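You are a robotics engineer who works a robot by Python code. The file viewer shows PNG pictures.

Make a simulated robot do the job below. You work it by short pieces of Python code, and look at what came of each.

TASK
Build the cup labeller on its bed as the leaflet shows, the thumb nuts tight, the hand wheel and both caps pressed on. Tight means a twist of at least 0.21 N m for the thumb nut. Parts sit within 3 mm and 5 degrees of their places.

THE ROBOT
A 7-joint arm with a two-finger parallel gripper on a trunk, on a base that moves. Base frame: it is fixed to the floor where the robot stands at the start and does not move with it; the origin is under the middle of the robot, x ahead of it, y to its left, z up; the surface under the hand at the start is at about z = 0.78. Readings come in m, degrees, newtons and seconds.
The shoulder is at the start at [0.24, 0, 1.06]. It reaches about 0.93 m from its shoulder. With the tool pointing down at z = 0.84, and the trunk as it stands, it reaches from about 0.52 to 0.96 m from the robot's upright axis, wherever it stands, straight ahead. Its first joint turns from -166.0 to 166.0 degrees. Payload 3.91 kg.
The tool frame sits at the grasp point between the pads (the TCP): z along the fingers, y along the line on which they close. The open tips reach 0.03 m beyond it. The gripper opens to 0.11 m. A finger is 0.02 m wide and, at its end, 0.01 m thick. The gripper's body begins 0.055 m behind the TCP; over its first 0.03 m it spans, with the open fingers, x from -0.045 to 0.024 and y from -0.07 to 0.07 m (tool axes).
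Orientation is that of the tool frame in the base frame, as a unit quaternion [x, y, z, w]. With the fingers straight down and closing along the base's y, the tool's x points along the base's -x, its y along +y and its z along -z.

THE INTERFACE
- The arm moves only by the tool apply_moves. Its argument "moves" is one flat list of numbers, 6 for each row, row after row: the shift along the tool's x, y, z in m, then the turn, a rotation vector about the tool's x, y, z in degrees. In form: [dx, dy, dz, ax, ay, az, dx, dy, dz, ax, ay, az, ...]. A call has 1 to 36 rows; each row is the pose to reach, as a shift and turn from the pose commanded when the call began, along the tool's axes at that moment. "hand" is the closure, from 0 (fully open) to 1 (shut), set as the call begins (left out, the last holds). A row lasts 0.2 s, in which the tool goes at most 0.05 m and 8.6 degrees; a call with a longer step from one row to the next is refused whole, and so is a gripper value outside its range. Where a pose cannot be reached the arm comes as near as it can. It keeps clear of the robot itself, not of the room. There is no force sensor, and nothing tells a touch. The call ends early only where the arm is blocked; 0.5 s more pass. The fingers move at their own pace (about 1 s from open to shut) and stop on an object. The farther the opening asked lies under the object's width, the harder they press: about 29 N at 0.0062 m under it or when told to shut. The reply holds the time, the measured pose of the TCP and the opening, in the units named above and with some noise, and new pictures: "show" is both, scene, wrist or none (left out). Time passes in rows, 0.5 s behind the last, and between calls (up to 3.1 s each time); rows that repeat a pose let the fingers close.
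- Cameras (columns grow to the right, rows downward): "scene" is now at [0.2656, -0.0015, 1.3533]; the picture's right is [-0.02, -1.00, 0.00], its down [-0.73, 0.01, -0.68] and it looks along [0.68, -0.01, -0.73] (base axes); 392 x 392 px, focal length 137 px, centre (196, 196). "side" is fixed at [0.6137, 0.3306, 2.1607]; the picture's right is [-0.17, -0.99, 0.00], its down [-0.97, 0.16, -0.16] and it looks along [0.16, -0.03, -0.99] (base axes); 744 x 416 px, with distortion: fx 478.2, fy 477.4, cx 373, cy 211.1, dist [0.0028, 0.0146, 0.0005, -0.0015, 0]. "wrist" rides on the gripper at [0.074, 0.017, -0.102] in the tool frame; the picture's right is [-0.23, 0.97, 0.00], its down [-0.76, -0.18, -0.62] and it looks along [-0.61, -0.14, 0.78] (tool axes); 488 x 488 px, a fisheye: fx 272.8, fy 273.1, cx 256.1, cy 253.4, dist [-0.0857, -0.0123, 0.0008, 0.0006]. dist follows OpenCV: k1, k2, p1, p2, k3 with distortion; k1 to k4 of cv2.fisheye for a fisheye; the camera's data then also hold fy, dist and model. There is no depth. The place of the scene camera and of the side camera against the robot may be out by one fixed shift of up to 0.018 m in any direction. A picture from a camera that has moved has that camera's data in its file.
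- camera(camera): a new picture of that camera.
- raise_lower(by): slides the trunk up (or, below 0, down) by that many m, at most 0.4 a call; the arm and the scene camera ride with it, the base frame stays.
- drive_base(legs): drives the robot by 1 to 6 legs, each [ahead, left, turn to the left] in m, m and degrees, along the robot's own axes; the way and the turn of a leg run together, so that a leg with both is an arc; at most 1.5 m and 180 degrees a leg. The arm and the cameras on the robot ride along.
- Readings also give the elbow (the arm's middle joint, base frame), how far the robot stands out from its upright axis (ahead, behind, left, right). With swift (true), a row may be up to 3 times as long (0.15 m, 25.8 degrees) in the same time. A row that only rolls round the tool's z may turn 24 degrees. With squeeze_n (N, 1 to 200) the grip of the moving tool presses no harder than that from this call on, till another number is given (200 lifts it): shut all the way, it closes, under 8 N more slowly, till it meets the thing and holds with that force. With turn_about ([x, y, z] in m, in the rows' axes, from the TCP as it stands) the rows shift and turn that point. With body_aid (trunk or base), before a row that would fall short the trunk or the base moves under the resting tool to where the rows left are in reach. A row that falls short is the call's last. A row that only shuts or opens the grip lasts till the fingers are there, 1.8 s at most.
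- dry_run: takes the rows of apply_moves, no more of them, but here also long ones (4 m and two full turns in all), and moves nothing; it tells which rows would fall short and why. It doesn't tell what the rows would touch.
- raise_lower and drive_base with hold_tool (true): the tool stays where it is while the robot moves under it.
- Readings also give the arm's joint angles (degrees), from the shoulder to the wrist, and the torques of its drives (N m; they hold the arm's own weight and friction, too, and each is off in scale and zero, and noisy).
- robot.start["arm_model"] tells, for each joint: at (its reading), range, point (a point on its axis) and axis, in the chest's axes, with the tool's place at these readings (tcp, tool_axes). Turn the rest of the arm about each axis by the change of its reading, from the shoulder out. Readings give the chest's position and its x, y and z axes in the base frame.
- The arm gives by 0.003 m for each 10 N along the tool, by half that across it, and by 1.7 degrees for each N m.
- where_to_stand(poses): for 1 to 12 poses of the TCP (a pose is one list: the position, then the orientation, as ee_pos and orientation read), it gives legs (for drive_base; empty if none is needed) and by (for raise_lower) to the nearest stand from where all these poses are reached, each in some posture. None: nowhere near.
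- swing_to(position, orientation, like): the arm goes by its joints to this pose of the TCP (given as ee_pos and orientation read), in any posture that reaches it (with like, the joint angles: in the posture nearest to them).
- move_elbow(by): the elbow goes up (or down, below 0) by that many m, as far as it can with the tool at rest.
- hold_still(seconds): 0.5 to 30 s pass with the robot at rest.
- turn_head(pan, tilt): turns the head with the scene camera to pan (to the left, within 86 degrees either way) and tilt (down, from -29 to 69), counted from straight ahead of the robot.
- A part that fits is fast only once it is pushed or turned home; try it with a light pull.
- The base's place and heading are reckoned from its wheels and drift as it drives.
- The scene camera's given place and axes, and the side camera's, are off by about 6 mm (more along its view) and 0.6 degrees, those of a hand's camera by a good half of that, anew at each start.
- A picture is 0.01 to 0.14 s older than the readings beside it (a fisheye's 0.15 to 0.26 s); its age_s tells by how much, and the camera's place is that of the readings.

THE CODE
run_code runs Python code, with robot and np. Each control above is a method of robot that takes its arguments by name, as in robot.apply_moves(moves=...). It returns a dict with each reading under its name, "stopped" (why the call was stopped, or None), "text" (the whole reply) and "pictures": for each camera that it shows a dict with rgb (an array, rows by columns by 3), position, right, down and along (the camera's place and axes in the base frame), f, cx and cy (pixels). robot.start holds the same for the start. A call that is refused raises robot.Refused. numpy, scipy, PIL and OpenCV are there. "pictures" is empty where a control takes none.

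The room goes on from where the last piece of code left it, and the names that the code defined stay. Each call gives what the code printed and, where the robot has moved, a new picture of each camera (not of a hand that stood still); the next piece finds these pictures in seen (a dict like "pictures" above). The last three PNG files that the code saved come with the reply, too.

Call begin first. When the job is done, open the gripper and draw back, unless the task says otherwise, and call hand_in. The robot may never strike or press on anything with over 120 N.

Request:
begin()

```text
The code runs in /workdir/runs/start0.
t: 0.0
ee_pos: [0.5548, 0.0058, 1.068]
orientation: [0.0, 1.0, -0.001, 0.0]
width: 0.1099
joint angles: [68.8, 107.7, -60.0, 127.6, 122.8, -101.0, 66.8]
joint torques: [0.11, 10.86, 7.24, -4.04, -0.01, -0.01, -0.03]
elbow: [0.39, -0.3061, 1.1881]
trunk travel left (down, up): [-0.575, 0.107]
robot x, y, heading: [0.0007, 0.0, -0.0]
stands out: [0.603, 0.34, 0.34, 0.369]
chest position: [0.1399, -0.0006, 1.0604]
chest axes: [[1.0, 0.0, 0.0], [0.0, 1.0, 0.0], [0.0, 0.0, 1.0]]
head pan, tilt: [-0.9, 47.3]
at 0 s; pictures: scene, wrist, side
```

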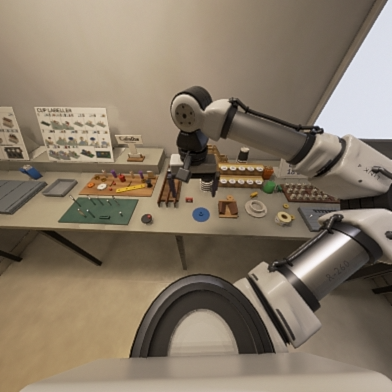

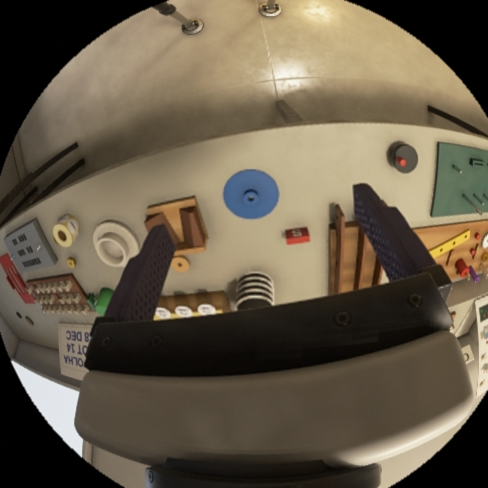

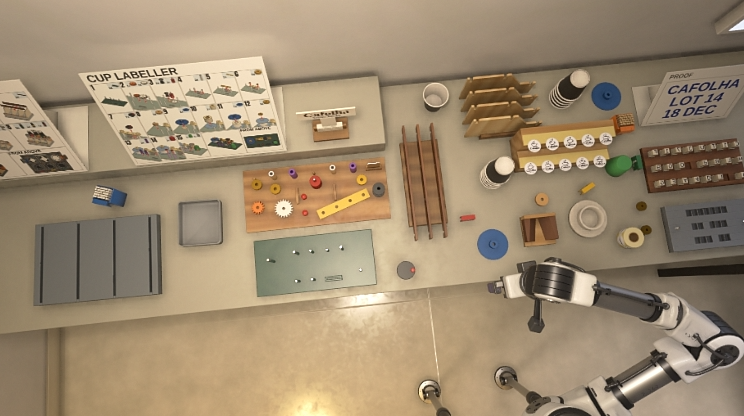

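```python
import numpy as np, cv2, time
from PIL import Image
print(robot.start.keys())
print(robot.start['arm_model'])
for k,p in robot.start['pictures'].items():
    print(k, {a:(b if a!='rgb' else b.shape) for a,b in p.items()})
def crop(img,x0,y0,x1,y1,s,name):
    im=Image.fromarray(img[y0:y1,x0:x1]).resize((int((x1-x0)*s),int((y1-y0)*s)),Image.LANCZOS); im.save(name)
P=robot.start['pictures']
crop(P['side']['rgb'],70,45,300,175,5,'a.png')
crop(P['side']['rgb'],230,140,430,310,6,'b.png')
crop(P['side']['rgb'],390,60,744,290,4,'c.png')
```

```text
dict_keys(['stopped', 'text', 't', 'ee_pos', 'orientation', 'width', 'joint angles', 'joint torques', 'elbow', 'trunk travel left (down, up)', 'robot x, y, heading', 'stands out', 'chest position', 'chest axes', 'head pan, tilt', 'pictures', 'arm_model'])
{'at': [68.79, 107.7, -60.02, 127.59, 122.76, -101.05, 66.83], 'range': [[-164.0, 164.0], [-66.0, 124.0], [-147.0, 147.0], [2.0, 147.0], [-164.0, 164.0], [-115.0, 115.0], [-172.0, 172.0]], 'point': [[0.1, 0.0, 0.1], [0.1, 0.0, 0.0], [0.1372, -0.0959, 0.0328], [0.2507, -0.3037, 0.1262], [0.321, -0.2147, 0.1671], [0.4154, 0.0062, 0.214], [0.4155, 0.0062, 0.144]], 'axis': [[0.0, 0.0, -1.0], [-0.9322, -0.3619, 0.0], [0.3447, -0.8881, 0.304], [-0.5611, 0.0647, 0.8252], [0.386, 0.9024, 0.1917], [0.9194, -0.3933, 0.0002], [0.0003, 0.0001, -1.0]], 'slides': [False, False, False, False, False, False, False], 'tcp': [0.4155, 0.0062, 0.009], 'tool_axes': [[-1.0, -0.0001, -0.0003], [-0.0001, 1.0, 0.0001], [0.0003, 0.0001, -1.0]]}
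scene {'position': array([ 0.2656, -0.0015,  1.3533]), 'right': array([-0.0157, -0.9999,  0.    ]), 'down': array([-0.7342,  0.0115, -0.6788]), 'along': array([ 0.6787, -0.0106, -0.7343]), 'f': 136.6, 'cx': 196.0, 'cy': 196.0, 'age_s': 0.018, 'rgb': (392, 392, 3)}
wrist {'position': array([0.4811, 0.0237, 1.1712]), 'right': array([ 2.270e-01,  9.739e-01, -3.000e-04]), 'down': array([ 0.7618, -0.1774,  0.6232]), 'along': array([ 0.6068, -0.1417, -0.7821]), 'f': 272.8, 'cx': 256.1, 'cy': 253.4, 'fy': 273.1, 'dist': array([-0.0857, -0.0123,  0.0008,  0.0006]), 'model': 'fisheye', 'age_s': 0.217, 'rgb': (488, 488, 3)}
side {'position': array([0.6137, 0.3306, 2.1607]), 'right': array([-0.1666, -0.986 ,  0.    ]), 'down': array([-0.9733,  0.1644, -0.16  ]), 'along': array([ 0.1577, -0.0266, -0.9871]), 'f': 478.2, 'cx': 373.0, 'cy': 211.1, 'fy': 477.4, 'dist': array([ 0.0028,  0.0146,  0.0005, -0.0015,  0.    ]), 'model': 'radial', 'age_s': 0.085, 'rgb': (416, 744, 3)}
at 0 s; pictures: a.png, b.png, c.png
```

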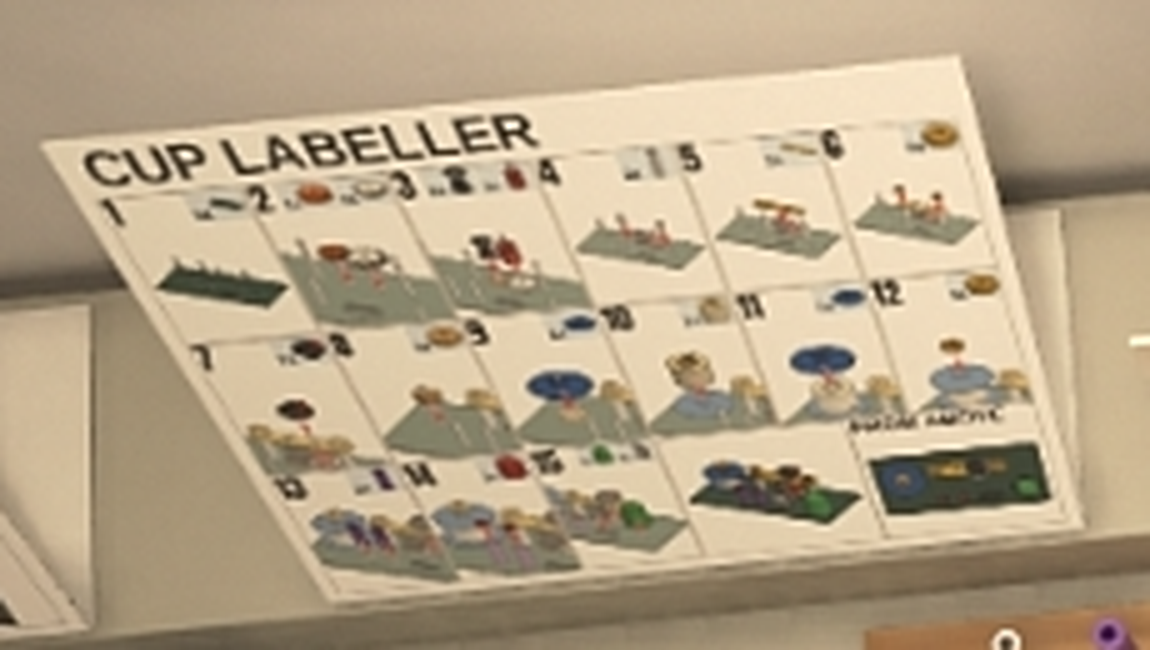

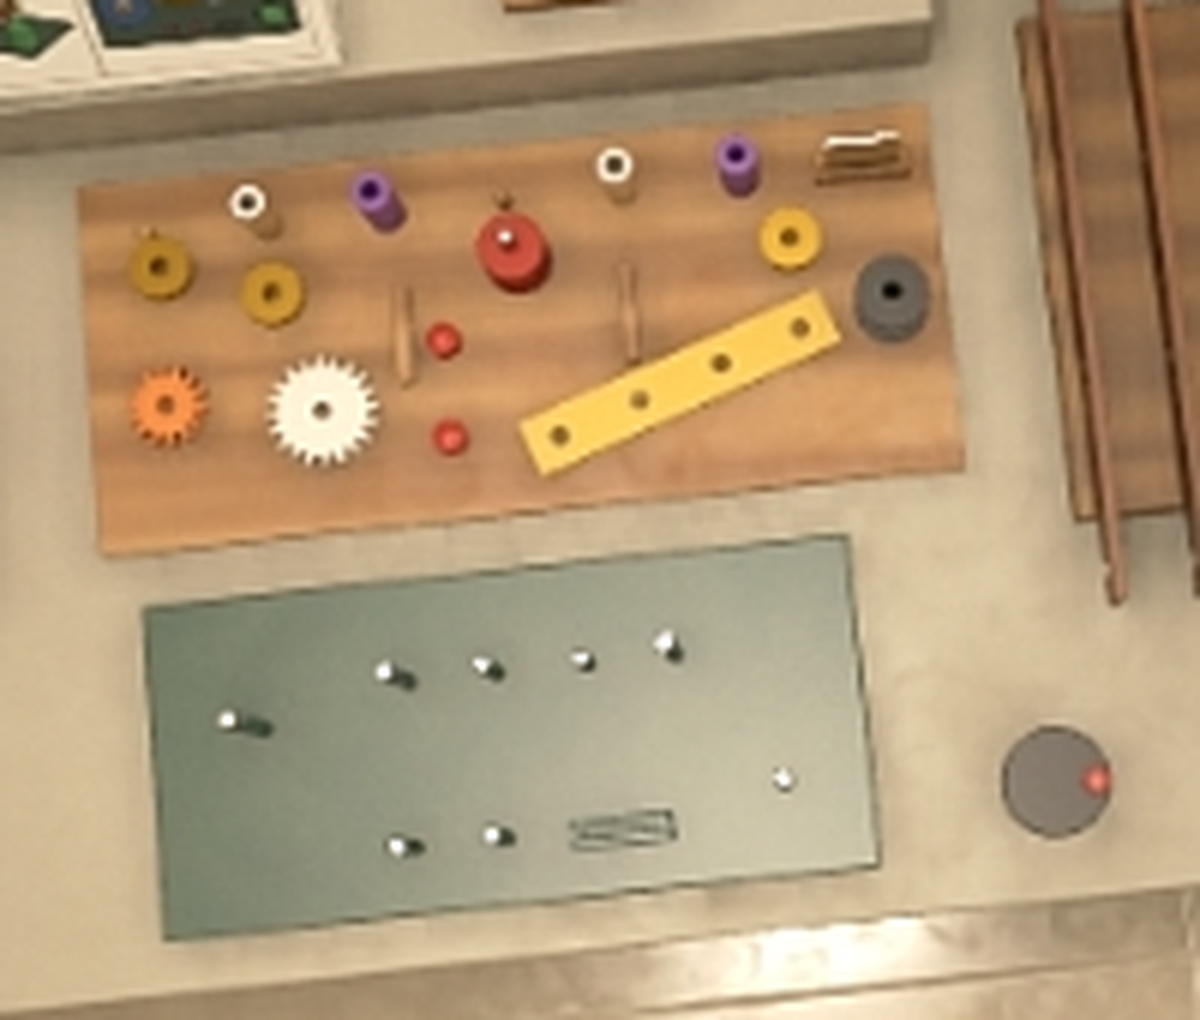

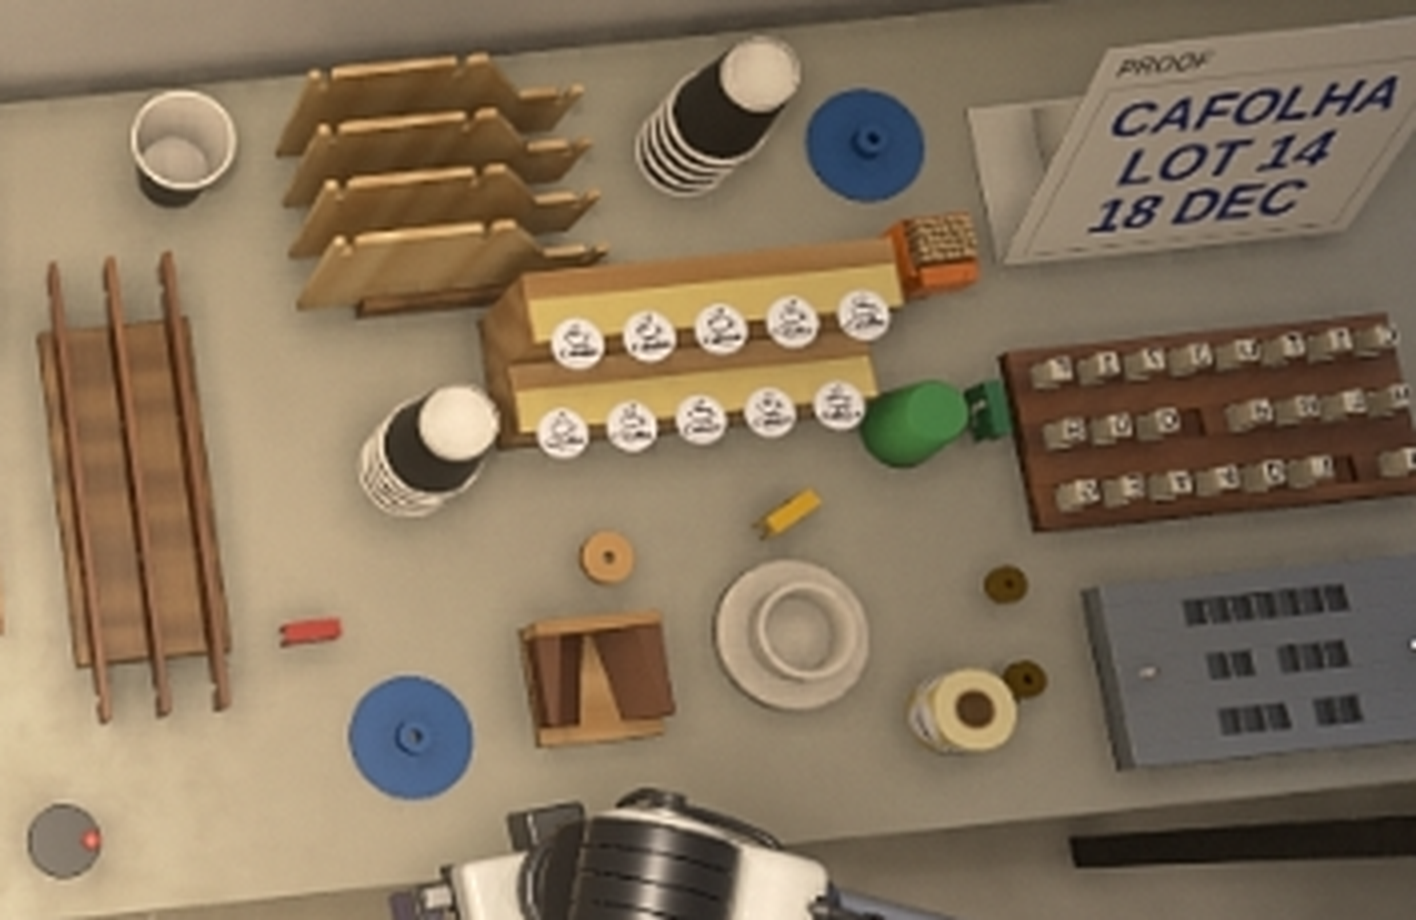

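```python
lib = r'''
import numpy as np, cv2, time
from PIL import Image, ImageDraw
from scipy.spatial.transform import Rotation as Rot
np.set_printoptions(precision=4, suppress=True, linewidth=160)
def Kof(p): return np.array([[p['f'],0,p['cx']],[0,p.get('fy',p['f']),p['cy']],[0,0,1.]])
def Rof(p): return np.stack([p['right'],p['down'],p['along']],1)
def rays(p,uv):
    uv=np.asarray(uv,float).reshape(-1,1,2)
    if p.get('model')=='fisheye':
        x=(uv[:,0,0]-p['cx'])/p['f']; y=(uv[:,0,1]-p['cy'])/p['fy']
        td=np.hypot(x,y); th=td.copy(); k=p['dist']
        for i in range(20):
            f=th*(1+k[0]*th**2+k[1]*th**4+k[2]*th**6+k[3]*th**8)-td
            df=1+3*k[0]*th**2+5*k[1]*th**4+7*k[2]*th**6+9*k[3]*th**8
            th=th-f/df
        s=np.sin(th)/np.maximum(td,1e-12)
        d=np.stack([x*s,y*s,np.cos(th)],1)
    else:
        n=cv2.undistortPoints(uv,Kof(p),np.asarray(p.get('dist',np.zeros(5)),float)).reshape(-1,2)
        d=np.c_[n,np.ones(len(n))]
    d=d@Rof(p).T
    return d/np.linalg.norm(d,axis=1,keepdims=True)
def onz(p,uv,z):
    d=rays(p,uv); o=np.asarray(p['position'])
    r=o+d*((z-o[2])/d[:,2])[:,None]
    return r[0] if np.ndim(uv)==1 else r
def proj(p,X):
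    X=np.asarray(X,float); sh=X.shape
    c=(X.reshape(-1,3)-p['position'])@Rof(p)
    if p.get('model')=='fisheye':
        r=np.hypot(c[:,0],c[:,1]); th=np.arctan2(r,c[:,2]); k=p['dist']
        td=th*(1+k[0]*th**2+k[1]*th**4+k[2]*th**6+k[3]*th**8)
        s=td/np.maximum(r,1e-12)
        uv=np.stack([p['f']*c[:,0]*s+p['cx'],p['fy']*c[:,1]*s+p['cy']],1)
    else:
        x=c[:,0]/c[:,2]; y=c[:,1]/c[:,2]; k=np.asarray(p.get('dist',np.zeros(5))); r2=x*x+y*y
        ra=1+k[0]*r2+k[1]*r2**2+k[4]*r2**3
        xd=x*ra+2*k[2]*x*y+k[3]*(r2+2*x*x); yd=y*ra+k[2]*(r2+2*y*y)+2*k[3]*x*y
        uv=np.stack([p['f']*xd+p['cx'],p.get('fy',p['f'])*yd+p['cy']],1)
    return uv.reshape(sh[:-1]+(2,))
def crop(img,x0,y0,x1,y1,s,name):
    im=Image.fromarray(img[y0:y1,x0:x1]).resize((int((x1-x0)*s),int((y1-y0)*s)),Image.LANCZOS); im.save(name)
def sample(p,X):
    uv=proj(p,X).astype(np.float32)
    return cv2.remap(p['rgb'],uv[...,0],uv[...,1],cv2.INTER_CUBIC)
def ortho(p,xc,yc,z,hx,hy,res=0.0005,name=None,grid=0.02):
    # picture up = +x, picture left = +y
    xs=np.arange(xc+hx,xc-hx,-res); ys=np.arange(yc+hy,yc-hy,-res)
    X=np.stack(list(np.meshgrid(xs,ys,indexing='ij'))+[np.full((len(xs),len(ys)),z)],-1)
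    im=Image.fromarray(sample(p,X))
    if grid:
        d=ImageDraw.Draw(im)
        for gx in np.arange(np.ceil((xc-hx)/grid),np.floor((xc+hx)/grid)+1)*grid:
            v=(xc+hx-gx)/res; d.line([0,v,8,v],fill=(255,0,0)); d.text((10,v-5),'%.3f'%gx,fill=(255,0,0))
            for gy in np.arange(np.ceil((yc-hy)/grid),np.floor((yc+hy)/grid)+1)*grid:
                u=(yc+hy-gy)/res; d.line([u-2,v,u+2,v],fill=(0,255,255)); d.line([u,v-2,u,v+2],fill=(0,255,255))
        for gy in np.arange(np.ceil((yc-hy)/grid),np.floor((yc+hy)/grid)+1)*grid:
            u=(yc+hy-gy)/res; d.line([u,0,u,8],fill=(255,0,0)); d.text((u-15,10),'%.3f'%gy,fill=(255,0,0))
    if name: im.save(name)
    return im
def pinview(p,target,fov,n=900,up=(0,0,1),name=None,m=None):
    a=np.asarray(target,float)-p['position']; a/=np.linalg.norm(a)
    r=np.cross(a,up); r/=np.linalg.norm(r); dn=np.cross(a,r)
    m=m or n
    f=n/2/np.tan(np.radians(fov/2))
    u,v=np.meshgrid(np.arange(n)-n/2,np.arange(m)-m/2)
    X=p['position']+a+u[...,None]/f*r+v[...,None]/f*dn
    img=sample(p,X)
    if name: Image.fromarray(img).save(name)
    return dict(rgb=img,position=p['position'],right=r,down=dn,along=a,f=f,cx=n/2,cy=m/2)
def tri(obs):
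    A=np.zeros((3,3)); b=np.zeros(3); L=[]
    for p,uv in obs:
        d=rays(p,uv)[0]; M=np.eye(3)-np.outer(d,d); A+=M; b+=M@p['position']; L.append((M,p['position']))
    X=np.linalg.solve(A,b)
    return X,[float(np.linalg.norm(M@(X-o))) for M,o in L]
'''
open('lib.py','w').write(lib); exec(lib)
S=P['side']
for n,uv,z in [('bedTL',(254,241),.78),('bedTR',(371,229),.78),('bedBL',(257,296),.78),('bedBR',(376,284),.78),('boardTL',(243,171),.78),('boardTR',(384,157),.78),('boardBL',(247,232),.78),('leafBL',(136,165),.87),('leafBR',(286,150),.87),('tableedge',(0,333),.78),('tableedge2',(744,263),.78),('blue',(492,244),.78),('blue2',(606,96),.78),('cone',(616,166),.78),('roll',(628,238),.78),('wheel',(406,270),.8)]:
    print(n,onz(S,uv,z))
ortho(S,0.9,0.35,0.78,0.45,1.15,res=0.0015,name='a.png',grid=0.1)
crop(P['scene']['rgb'],0,90,392,330,3.5,'b.png')
```

```text
bedTL [0.8051 0.6473 0.78  ]
bedTR [0.7832 0.3079 0.78  ]
bedBL [0.648  0.6587 0.78  ]
bedBR [0.6247 0.3201 0.78  ]
boardTL [1.0173 0.6528 0.78  ]
boardTR [0.9901 0.2338 0.78  ]
boardBL [0.8345 0.6639 0.78  ]
leafBL [1.0571 0.9209 0.87  ]
leafBR [1.031  0.5063 0.87  ]
tableedge [0.6682 1.3718 0.78  ]
tableedge2 [ 0.5091 -0.7293  0.78  ]
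blue [ 0.6817 -0.0302  0.78  ]
blue2 [ 1.0667 -0.4655  0.78  ]
cone [ 0.8482 -0.4415  0.78  ]
roll [ 0.6333 -0.4225  0.78  ]
wheel [0.649  0.2301 0.8   ]
at 0 s; pictures: a.png, b.png
```

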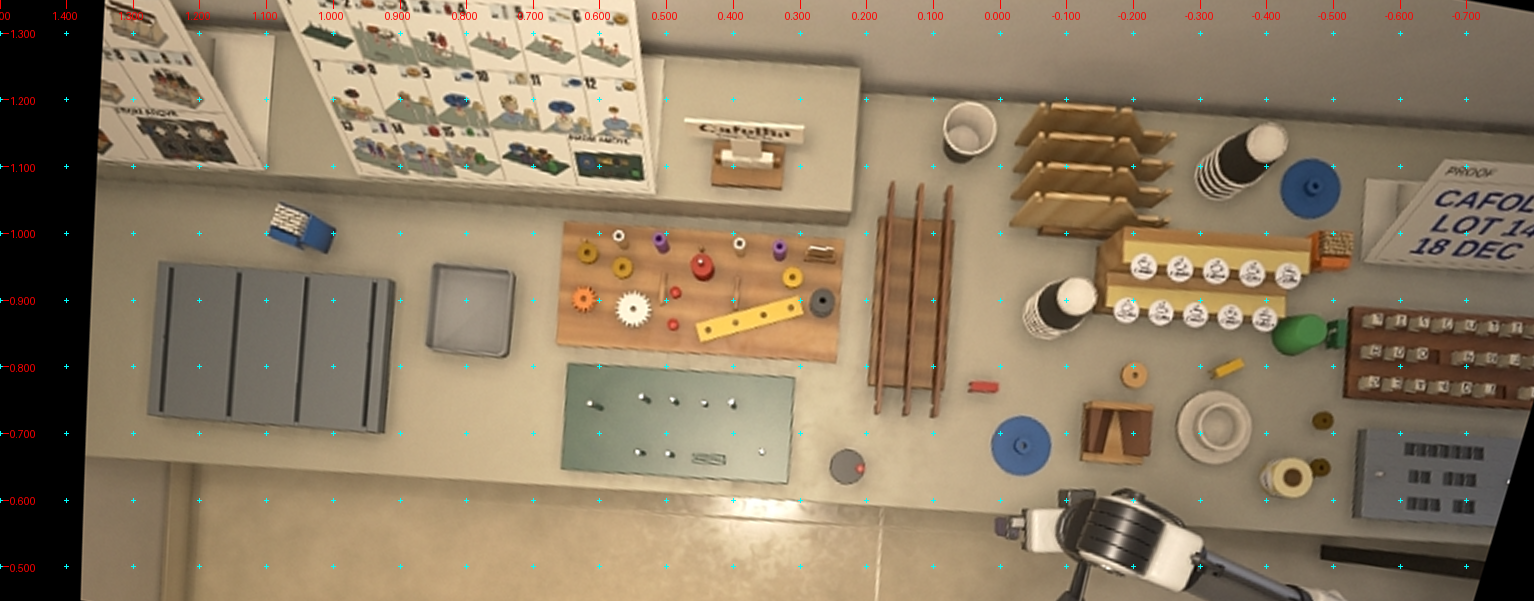

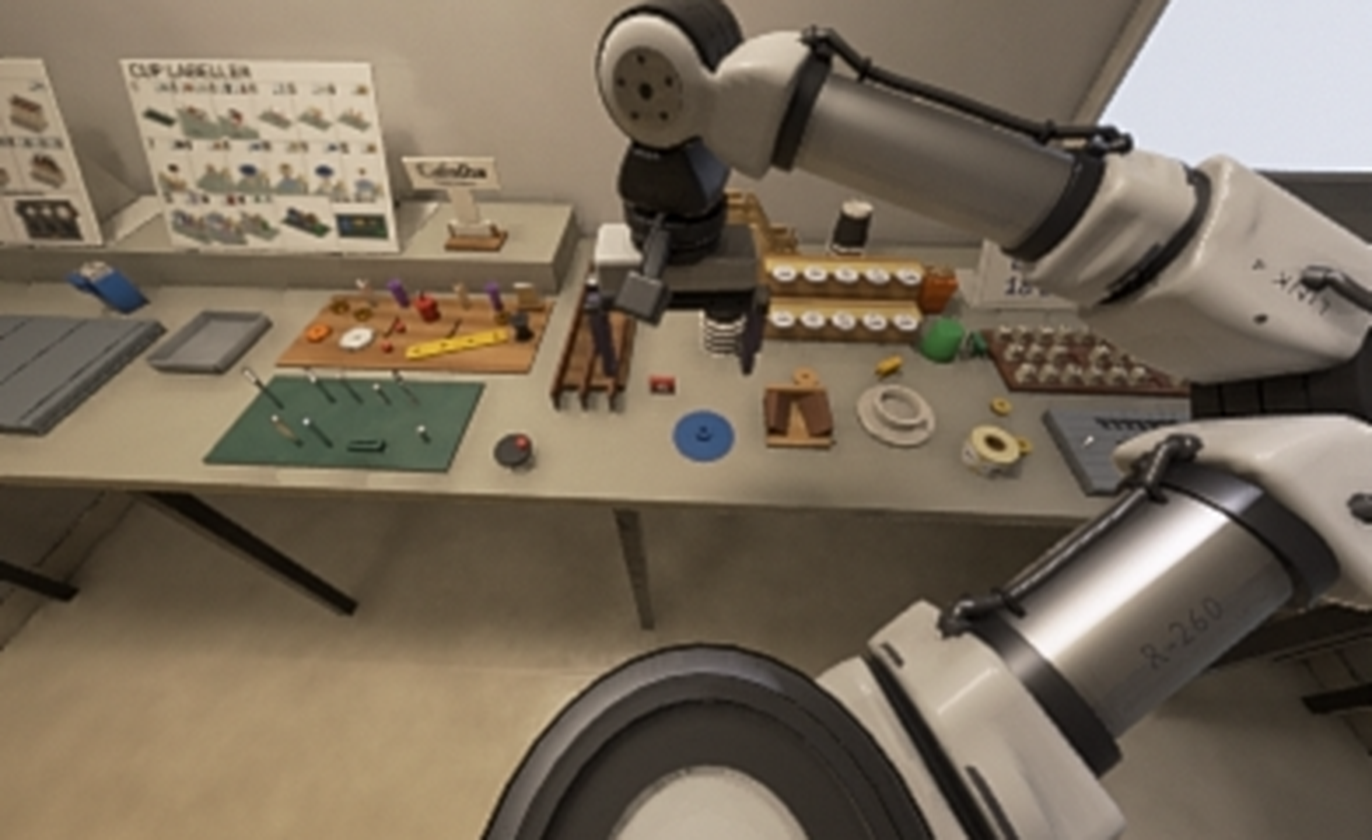

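```python
print(onz(S,(430,390),0.0),onz(S,(507,378),0.0))
W=P['wrist']
print(onz(W,(192,27),0.0),onz(W,(242,9),0.0))
crop(S['rgb'],380,240,744,416,4,'a.png')
r=robot.turn_head(pan=60,tilt=65)
print(r['text'])
crop(r['pictures']['scene']['rgb'],0,0,392,392,2.5,'b.png')
```

```text
[0.1462 0.1599 0.    ] [ 0.1394 -0.1782  0.    ]
[ 0.1275 -0.1748  0.    ] [0.094  0.0525 0.    ]
t: 1.7
ee_pos: [0.5548, 0.0058, 1.068]
orientation: [0.0, 1.0, -0.001, 0.0]
width: 0.1099
joint angles: [68.8, 107.7, -60.0, 127.6, 122.8, -101.0, 66.8]
joint torques: [0.57, 10.65, 6.8, -3.84, -0.03, -0.02, -0.05]
elbow: [0.39, -0.3061, 1.1881]
trunk travel left (down, up): [-0.575, 0.107]
robot x, y, heading: [0.0007, 0.0, -0.0]
stands out: [0.603, 0.34, 0.34, 0.369]
chest position: [0.1399, -0.0006, 1.0604]
chest axes: [[1.0, 0.0, 0.0], [0.0, 1.0, 0.0], [0.0, 0.0, 1.0]]
head pan, tilt: [60.0, 65.0]
at 2 s; pictures: scene, wrist, side, a.png, b.png
```

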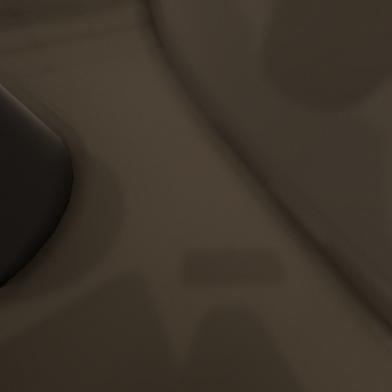

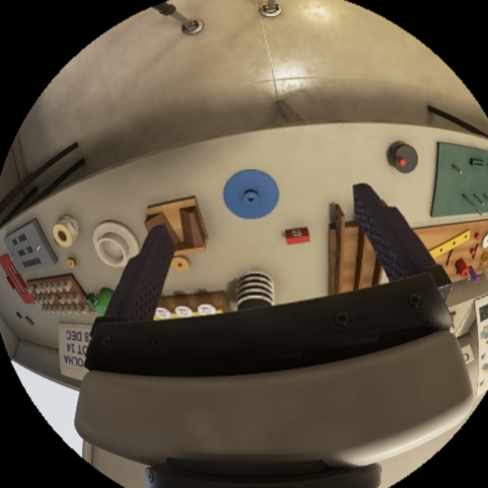

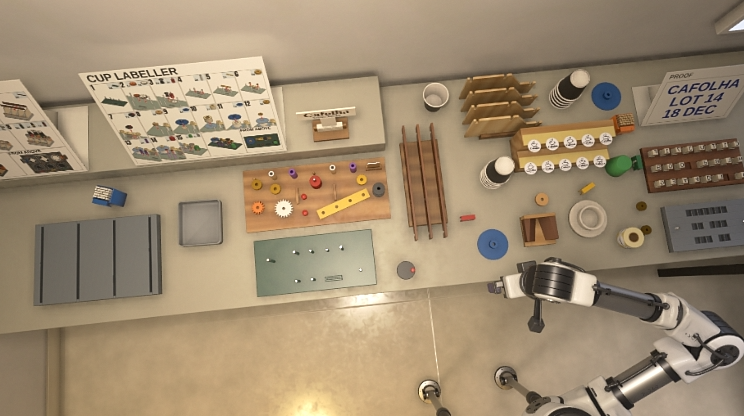

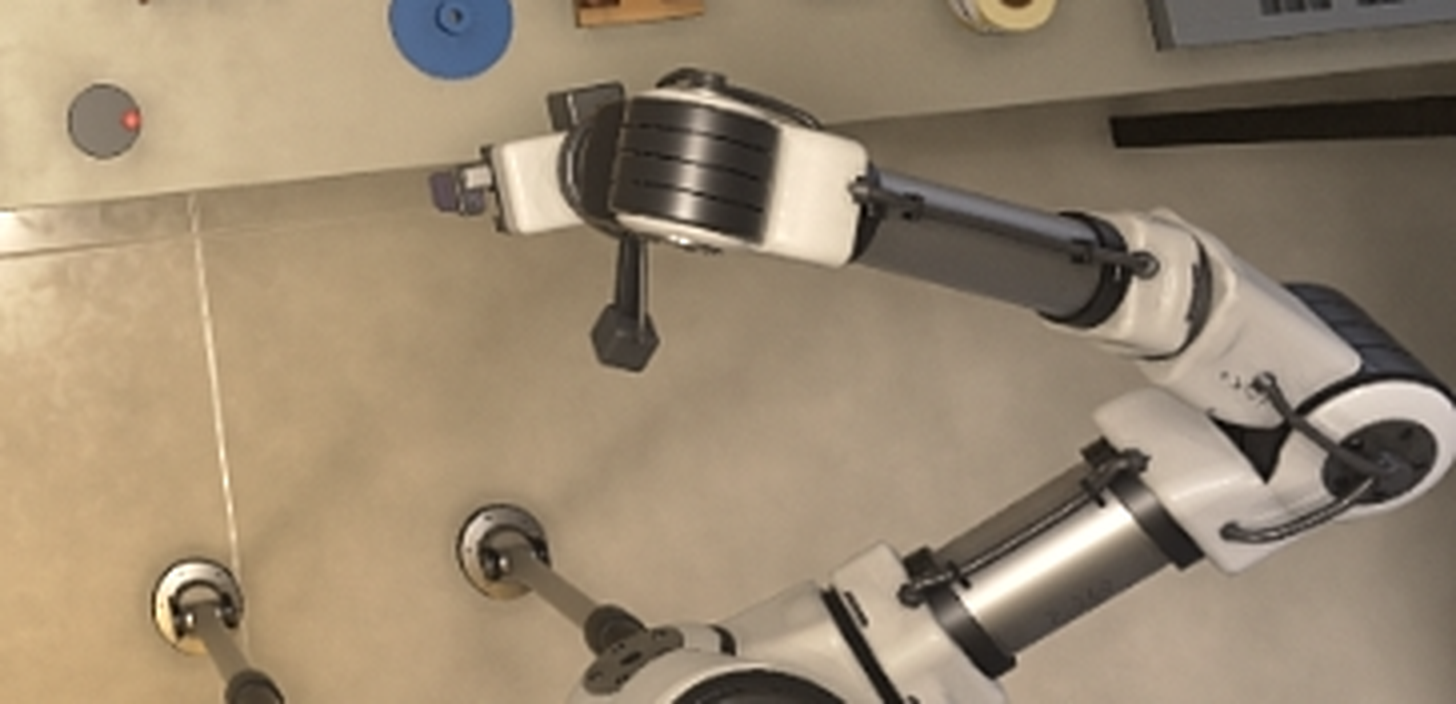

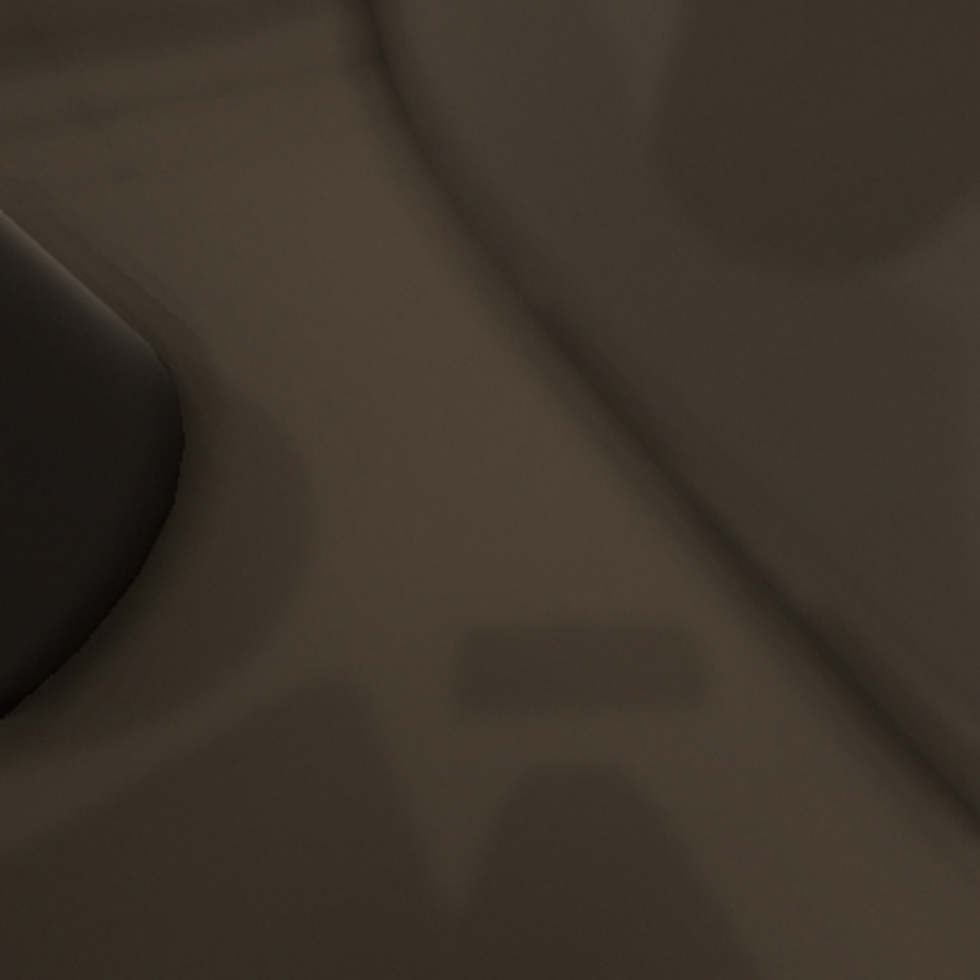

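```python
robot.turn_head(pan=0,tilt=47)
r=robot.drive_base(legs=[[0.08,0.55,0],[0,0,-4.3]])
print(r['text'])
crop(r['pictures']['scene']['rgb'],0,60,392,330,3.5,'b.png')
```

```text
t: 8.8
ee_pos: [0.6299, 0.5326, 1.0691]
orientation: [0.035, 0.999, 0.0, 0.0]
width: 0.1099
joint angles: [68.8, 107.7, -60.0, 127.6, 122.8, -101.0, 66.8]
joint torques: [0.06, 11.35, 6.74, -3.54, -0.01, -0.09, -0.05]
elbow: [0.4436, 0.2346, 1.1844]
trunk travel left (down, up): [-0.575, 0.107]
robot x, y, heading: [0.0733, 0.5659, -3.8]
stands out: [0.603, 0.34, 0.34, 0.369]
chest position: [0.2152, 0.5568, 1.0604]
chest axes: [[0.9975, -0.0703, 0.0], [0.0703, 0.9975, -0.0003], [0.0, 0.0003, 1.0]]
head pan, tilt: [-0.1, 47.0]
at 9 s; pictures: scene, wrist, side, b.png
```

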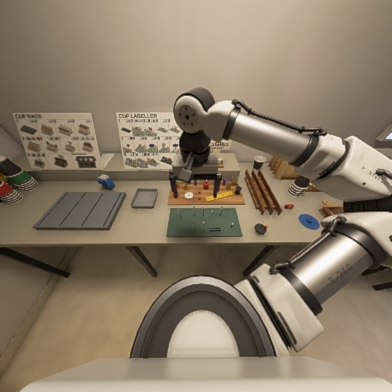

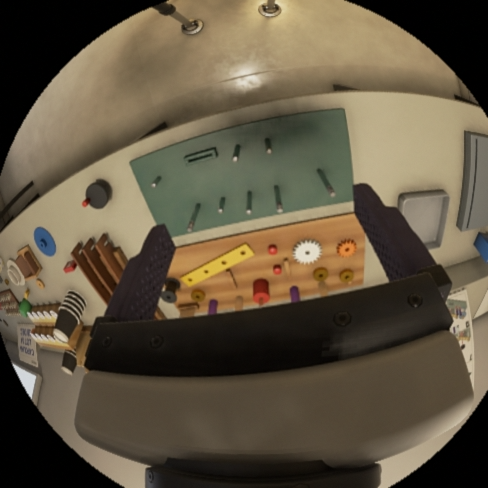

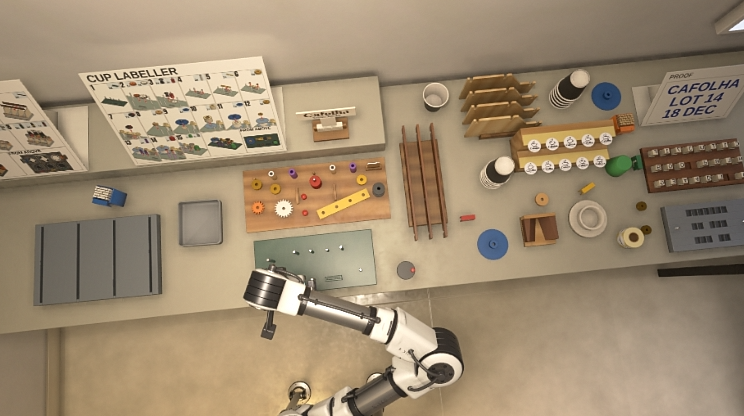

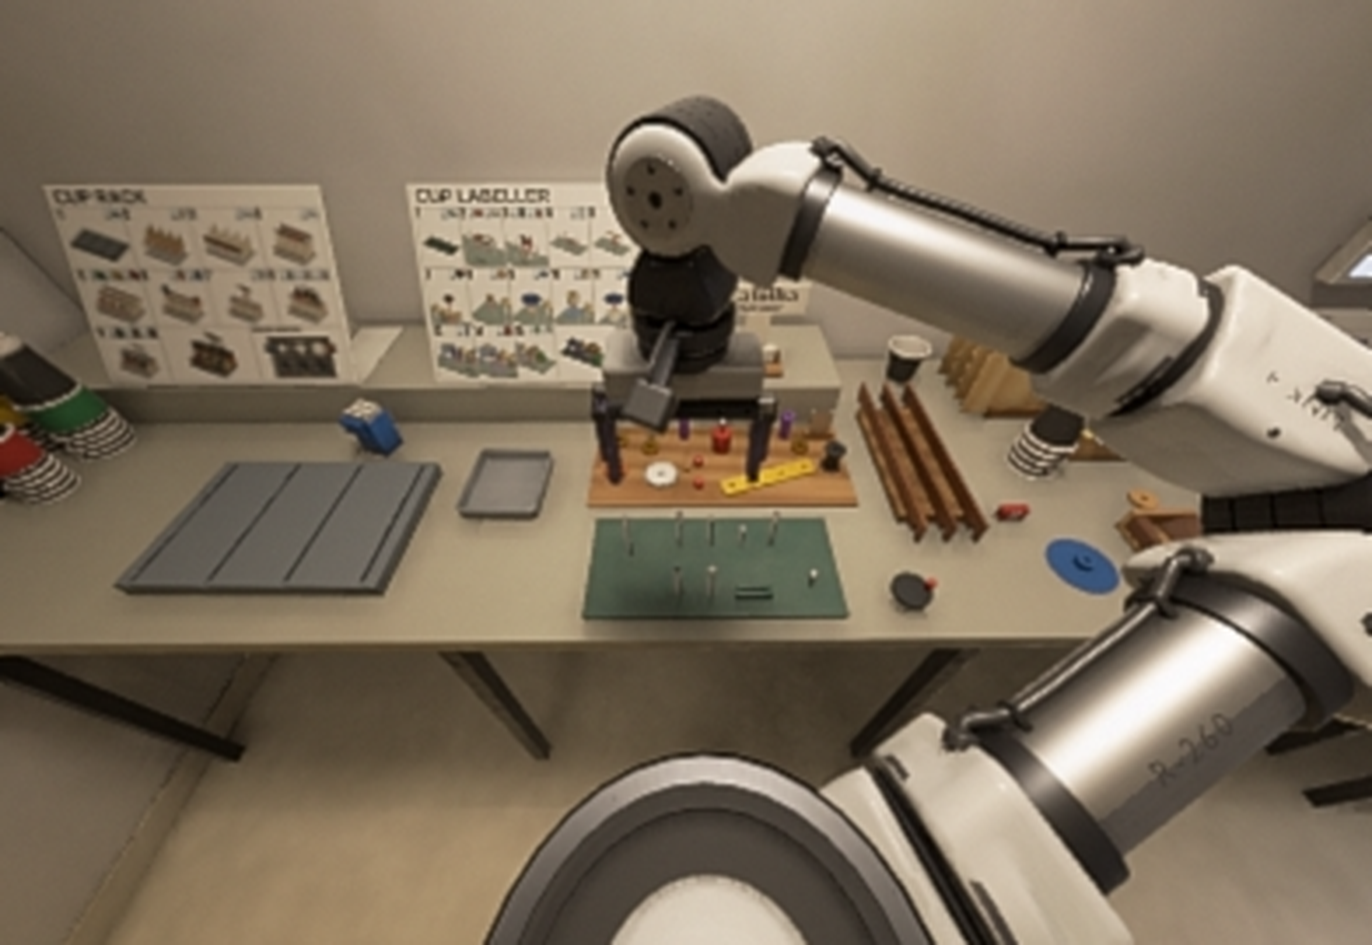

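```python
lib2 = r'''
class G: pass
def upd(r):
    G.r=r; G.p=np.array(r['ee_pos'],float); G.R=Rot.from_quat(r['orientation']); G.w=r['width']; G.q=np.array(r['joint angles'])
    return r
def sync(r=None):
    if r is None: r=robot.hold_still(seconds=0.5)
    upd(r); G.cp=G.p.copy(); G.cR=G.R
    return r
R0=Rot.from_quat([0,1,0,0])
def down(yaw=0,pitch=0,roll=0):
    # yaw about base z; pitch>0 swings the fingers forward (towards +x of the yawed frame)
    return Rot.from_euler('z',yaw,degrees=True)*Rot.from_euler('y',-pitch,degrees=True)*Rot.from_euler('x',roll,degrees=True)*R0
def rows_for(way,step=0.03,astep=7.0,rollstep=None):
    rows=[]; p0,Ra=G.cp,G.cR
    for w in way:
        p1=np.asarray(w[0],float); Rb=w[1] if w[1] is not None else Ra
        st=w[2] if len(w)>2 else step
        rv=(Ra.inv()*Rb).as_rotvec()
        n=max(1,int(np.ceil(max(np.linalg.norm(p1-p0)/st,np.degrees(np.linalg.norm(rv))/astep)-1e-9)))
        for i in range(1,n+1):
            rows.append((p0+(p1-p0)*i/n, Ra*Rot.from_rotvec(rv*i/n)))
        p0,Ra=p1,Rb
    return rows
def flat(rows):
    out=[]
    for p,R in rows:
        out+=list(G.cR.inv().apply(p-G.cp))+list((G.cR.inv()*R).as_rotvec(degrees=True))
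    return [float(x) for x in out]
def run_rows(rows,**kw):
    r=None
    while rows:
        ch=[]
        for x in rows[:36]:
            if ch and (G.cR.inv()*x[1]).magnitude()>np.radians(170): break
            ch.append(x)
        rows=rows[len(ch):]
        r=robot.apply_moves(moves=flat(ch),**kw); upd(r)
        G.cp,G.cR=ch[-1][0].copy(),ch[-1][1]
        if r['stopped']:
            print('STOPPED:',r['stopped'],'at',G.p); G.cp=G.p.copy(); G.cR=G.R; G.stopped=True
            raise RuntimeError('stopped')
    return r
def path(way,step=0.03,astep=7.0,**kw):
    return run_rows(rows_for(way,step,astep),**kw)
def go(p,R=None,step=0.03,astep=7.0,**kw):
    return path([(p,R)],step,astep,**kw)
def err():
    return (G.p-G.cp)*1000,(G.R*G.cR.inv()).as_rotvec(degrees=True)
def st(tag=''):
    e,a=err(); print(tag,'p',G.p,'err mm',np.round(e,1),'deg',np.round(a,2),'w',G.w,'q',G.q)
def dry(way,step=0.1,astep=30):
    r=robot.dry_run(moves=flat(rows_for(way,step,astep))); return r['text']
def grip(width,n=1,**kw):
    h=float(np.clip(1-width/0.11,0,1))
    r=robot.apply_moves(moves=[0.]*(6*n),hand=h,**kw); upd(r); return r
def shot(cam='wrist'):
    r=robot.camera(camera=cam)
    p=r['pictures'][cam]
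    if 'ee_pos' in r: upd(r)
    p['ee']=G.p.copy(); p['R']=G.R; p['w']=G.w
    return p
'''
open('lib2.py','w').write(lib2); exec(lib2)
C=r['pictures']['scene']
print(tri([(S,(79,73)),(C,(116,112.5))]),tri([(S,(136,165)),(C,(125,169))]))
for i in range(4):
    r=robot.hold_still(seconds=0.5); print(r['ee_pos'],r['orientation'],r['width'],r['robot x, y, heading'],r['joint angles'],r['joint torques'])
sync(r)
r=robot.camera(camera='wrist'); print(r.keys()); print(r['text']); print({k:v for k,v in r['pictures']['wrist'].items() if k!='rgb'})
```

```text
(array([1.2104, 0.9186, 1.1194]), [0.003334787836096391, 0.00333478783609613]) (array([1.062 , 0.9297, 0.8548]), [0.0017476895599456538, 0.0017476895599454305])
[0.6298, 0.5323, 1.0691] [0.035, 0.999, 0.0, 0.0] 0.1099 [0.0733, 0.5659, -3.8] [68.8, 107.7, -60.0, 127.6, 122.8, -101.0, 66.8] [0.37, 11.14, 6.69, -4.12, -0.01, -0.02, -0.08]
[0.6298, 0.5322, 1.0691] [0.035, 0.999, 0.0, 0.0] 0.1099 [0.0733, 0.5659, -3.8] [68.8, 107.7, -60.0, 127.6, 122.8, -101.0, 66.8] [0.42, 10.75, 6.61, -4.17, 0.0, -0.02, -0.01]
[0.6298, 0.5322, 1.0691] [0.035, 0.999, 0.0, 0.0] 0.1099 [0.0733, 0.5659, -3.8] [68.8, 107.7, -60.0, 127.6, 122.8, -101.0, 66.8] [0.06, 10.86, 7.04, -4.02, -0.02, -0.09, -0.04]
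[0.6298, 0.5322, 1.0691] [0.035, 0.999, 0.0, 0.0] 0.1099 [0.0733, 0.5659, -3.8] [68.8, 107.7, -60.0, 127.6, 122.8, -101.0, 66.8] [0.43, 10.91, 7.02, -4.21, 0.0, 0.0, -0.05]
dict_keys(['stopped', 'text', 'taken', 'pictures'])
taken
{'position': array([0.5584, 0.5557, 1.1721]), 'right': array([ 0.2959,  0.9552, -0.0007]), 'down': array([ 0.7473, -0.231 ,  0.623 ]), 'along': array([ 0.595 , -0.1848, -0.7822]), 'f': 272.8, 'cx': 256.1, 'cy': 253.4, 'fy': 273.1, 'dist': array([-0.0857, -0.0123,  0.0008,  0.0006]), 'model': 'fisheye', 'age_s': 0.188}
at 11 s; pictures: scene, wrist, side
```

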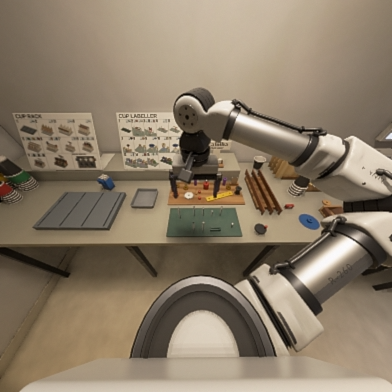

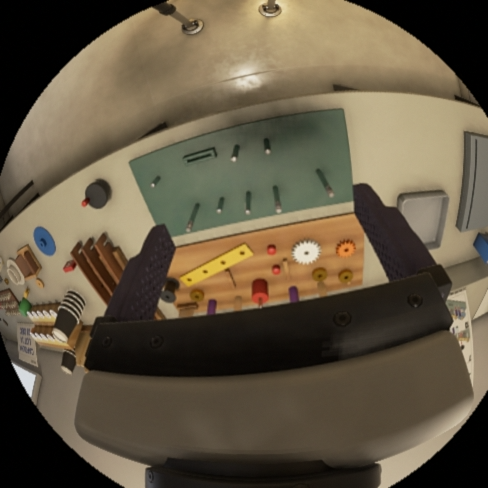

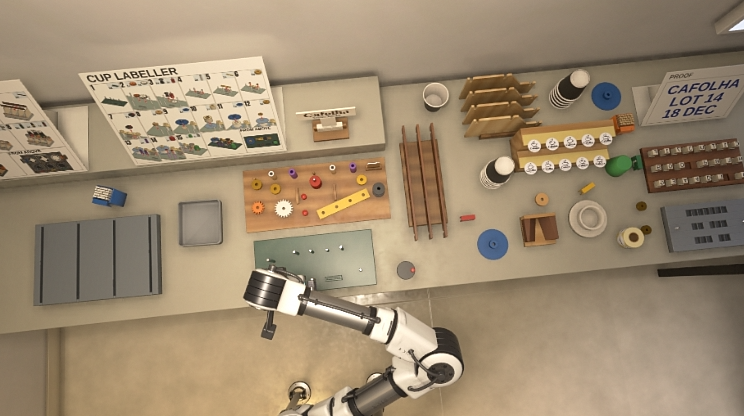

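```python
CAMT=np.array([0.074,0.017,-0.102])
LBL=np.array([1.062,0.9297,0.8548]); LTL=np.array([1.2104,0.9186,1.1194])
Lv=(LTL-LBL); LH=np.linalg.norm(Lv); Lv/=LH
Lu=np.array([-np.sin(np.radians(4.2)),-np.cos(np.radians(4.2)),0]); Ln=np.cross(Lu,Lv); print(LH,Ln)
def leafpose(u,v,d,pitch=35):
    R=down(-4.2,pitch); c=LBL+Lu*u+Lv*v+Ln*d
    return c-R.apply(CAMT),R
def leafimg(p,u0,u1,v0,v1,res,name=None):
    us=np.arange(u0,u1,res); vs=np.arange(v1,v0,-res)
    X=LBL+us[None,:,None]*Lu+vs[:,None,None]*Lv
    im=sample(p,X)
    if name: Image.fromarray(im).save(name)
    return im
p,R=leafpose(0.21,0.15,0.24); print(p)
print(dry([(p,R)]))
go(p,R); st()
robot.hold_still(seconds=0.5)
w=shot(); leafimg(w,-0.02,0.44,-0.02,0.32,0.0003,'a.png')
```

```text
0.30357689306006136 [-0.8693  0.0638  0.4902]
[1.0289 0.7044 1.0621]
every row is in reach
 p [1.03   0.7058 1.0627] err mm [1.1 1.4 0.6] deg [-0.1   0.2  -0.04] w 0.1099 q [ 14.7 106.  -86.7  65.7  75.7 -78.3  53.5]
at 15 s; pictures: scene, wrist, side, a.png
```

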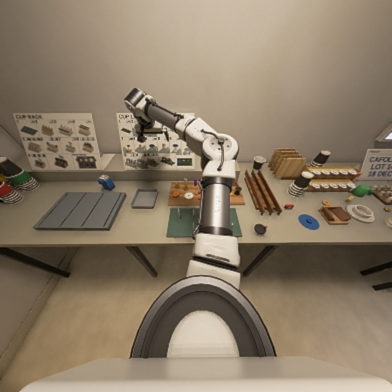

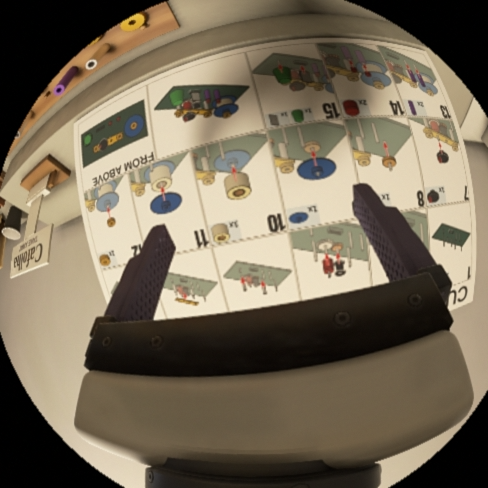

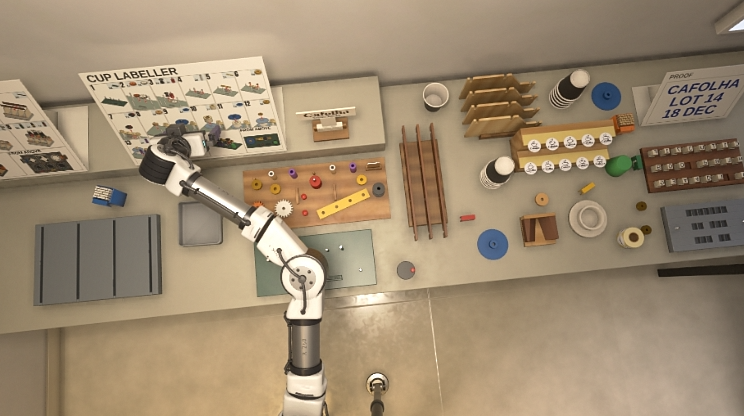

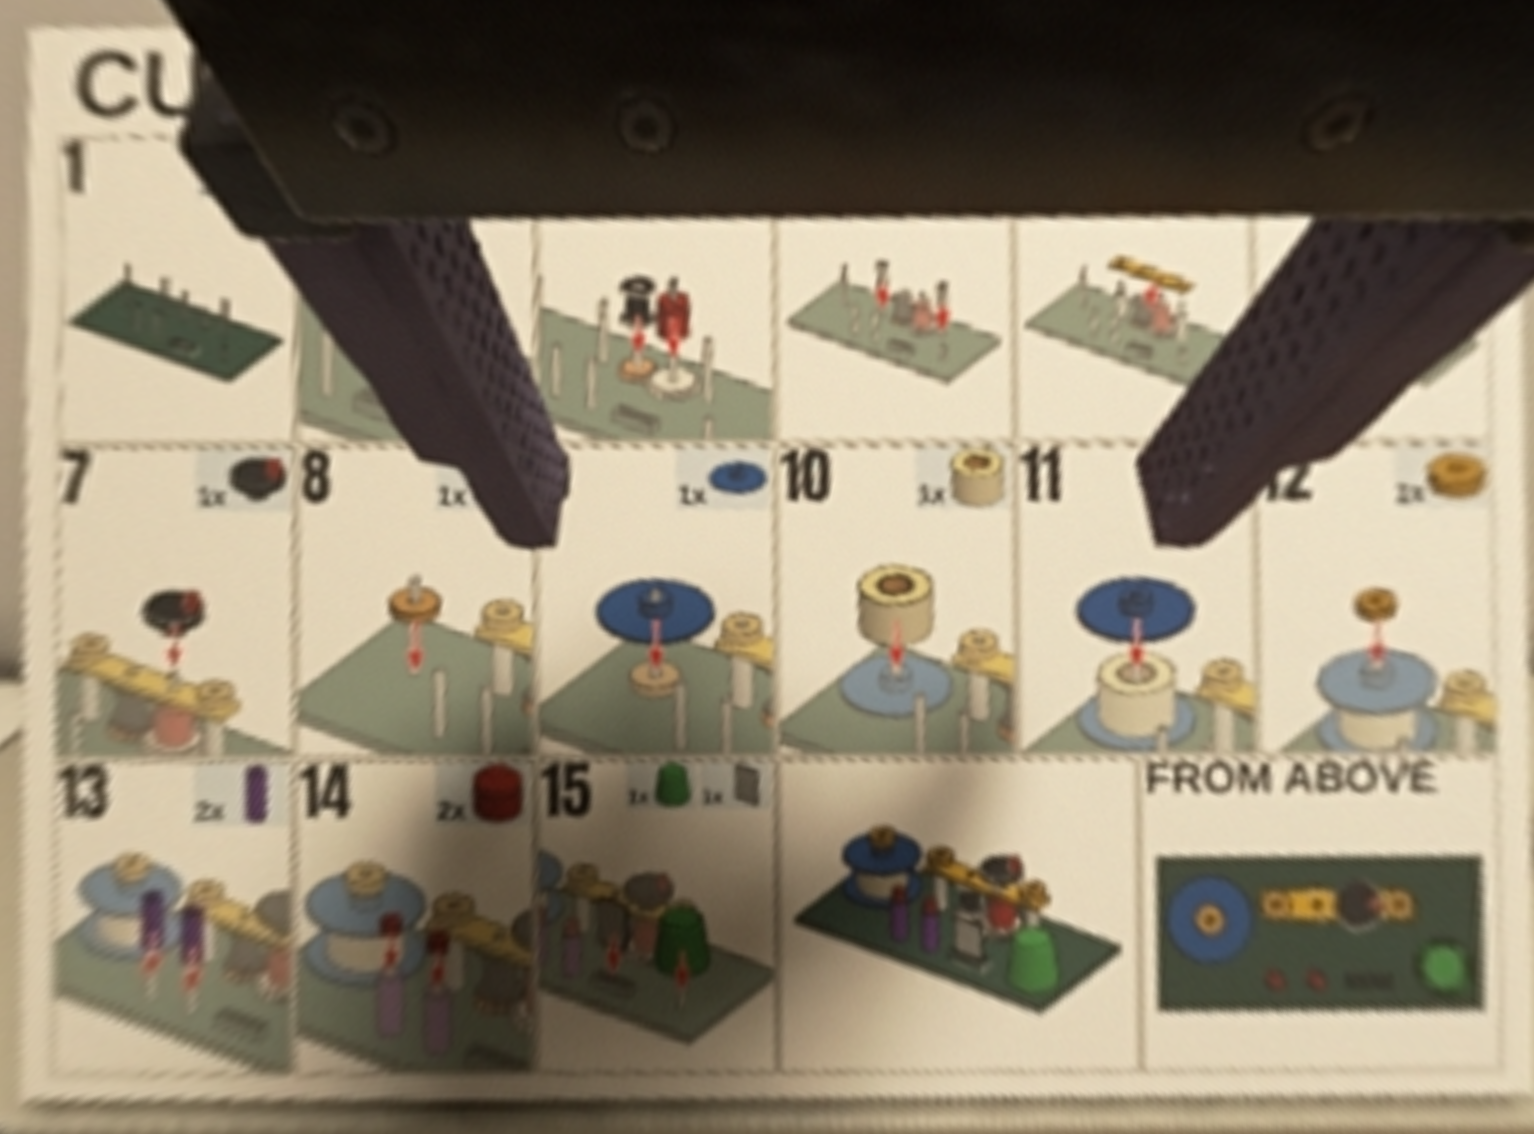

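```python
def avgshot(n=3,cam='wrist'):
    robot.hold_still(seconds=0.5)
    ps=[shot(cam) for i in range(n)]
    p=ps[-1]; p['rgb']=np.mean([q['rgb'] for q in ps],0).astype(np.uint8); return p
LL={}
for k,(u,v) in {'TL':(0.10,0.245),'TM':(0.21,0.245),'TR':(0.34,0.245)}.items():
    p,R=leafpose(u,v,0.205); go(p,R); LL[k]=avgshot()
def sharp(im,s=4,a=1.0):
    f=im.astype(float); return np.clip(f+a*(f-cv2.GaussianBlur(f,(0,0),s)),0,255).astype(np.uint8)
Image.fromarray(sharp(leafimg(LL['TL'],-0.01,0.22,0.15,0.32,0.00016))).save('a.png')
Image.fromarray(sharp(leafimg(LL['TM'],0.11,0.32,0.15,0.32,0.00016))).save('b.png')
Image.fromarray(sharp(leafimg(LL['TR'],0.23,0.44,0.15,0.32,0.00016))).save('c.png')
```

```text
at 20 s; pictures: scene, wrist, side, a.png, b.png, c.png
```

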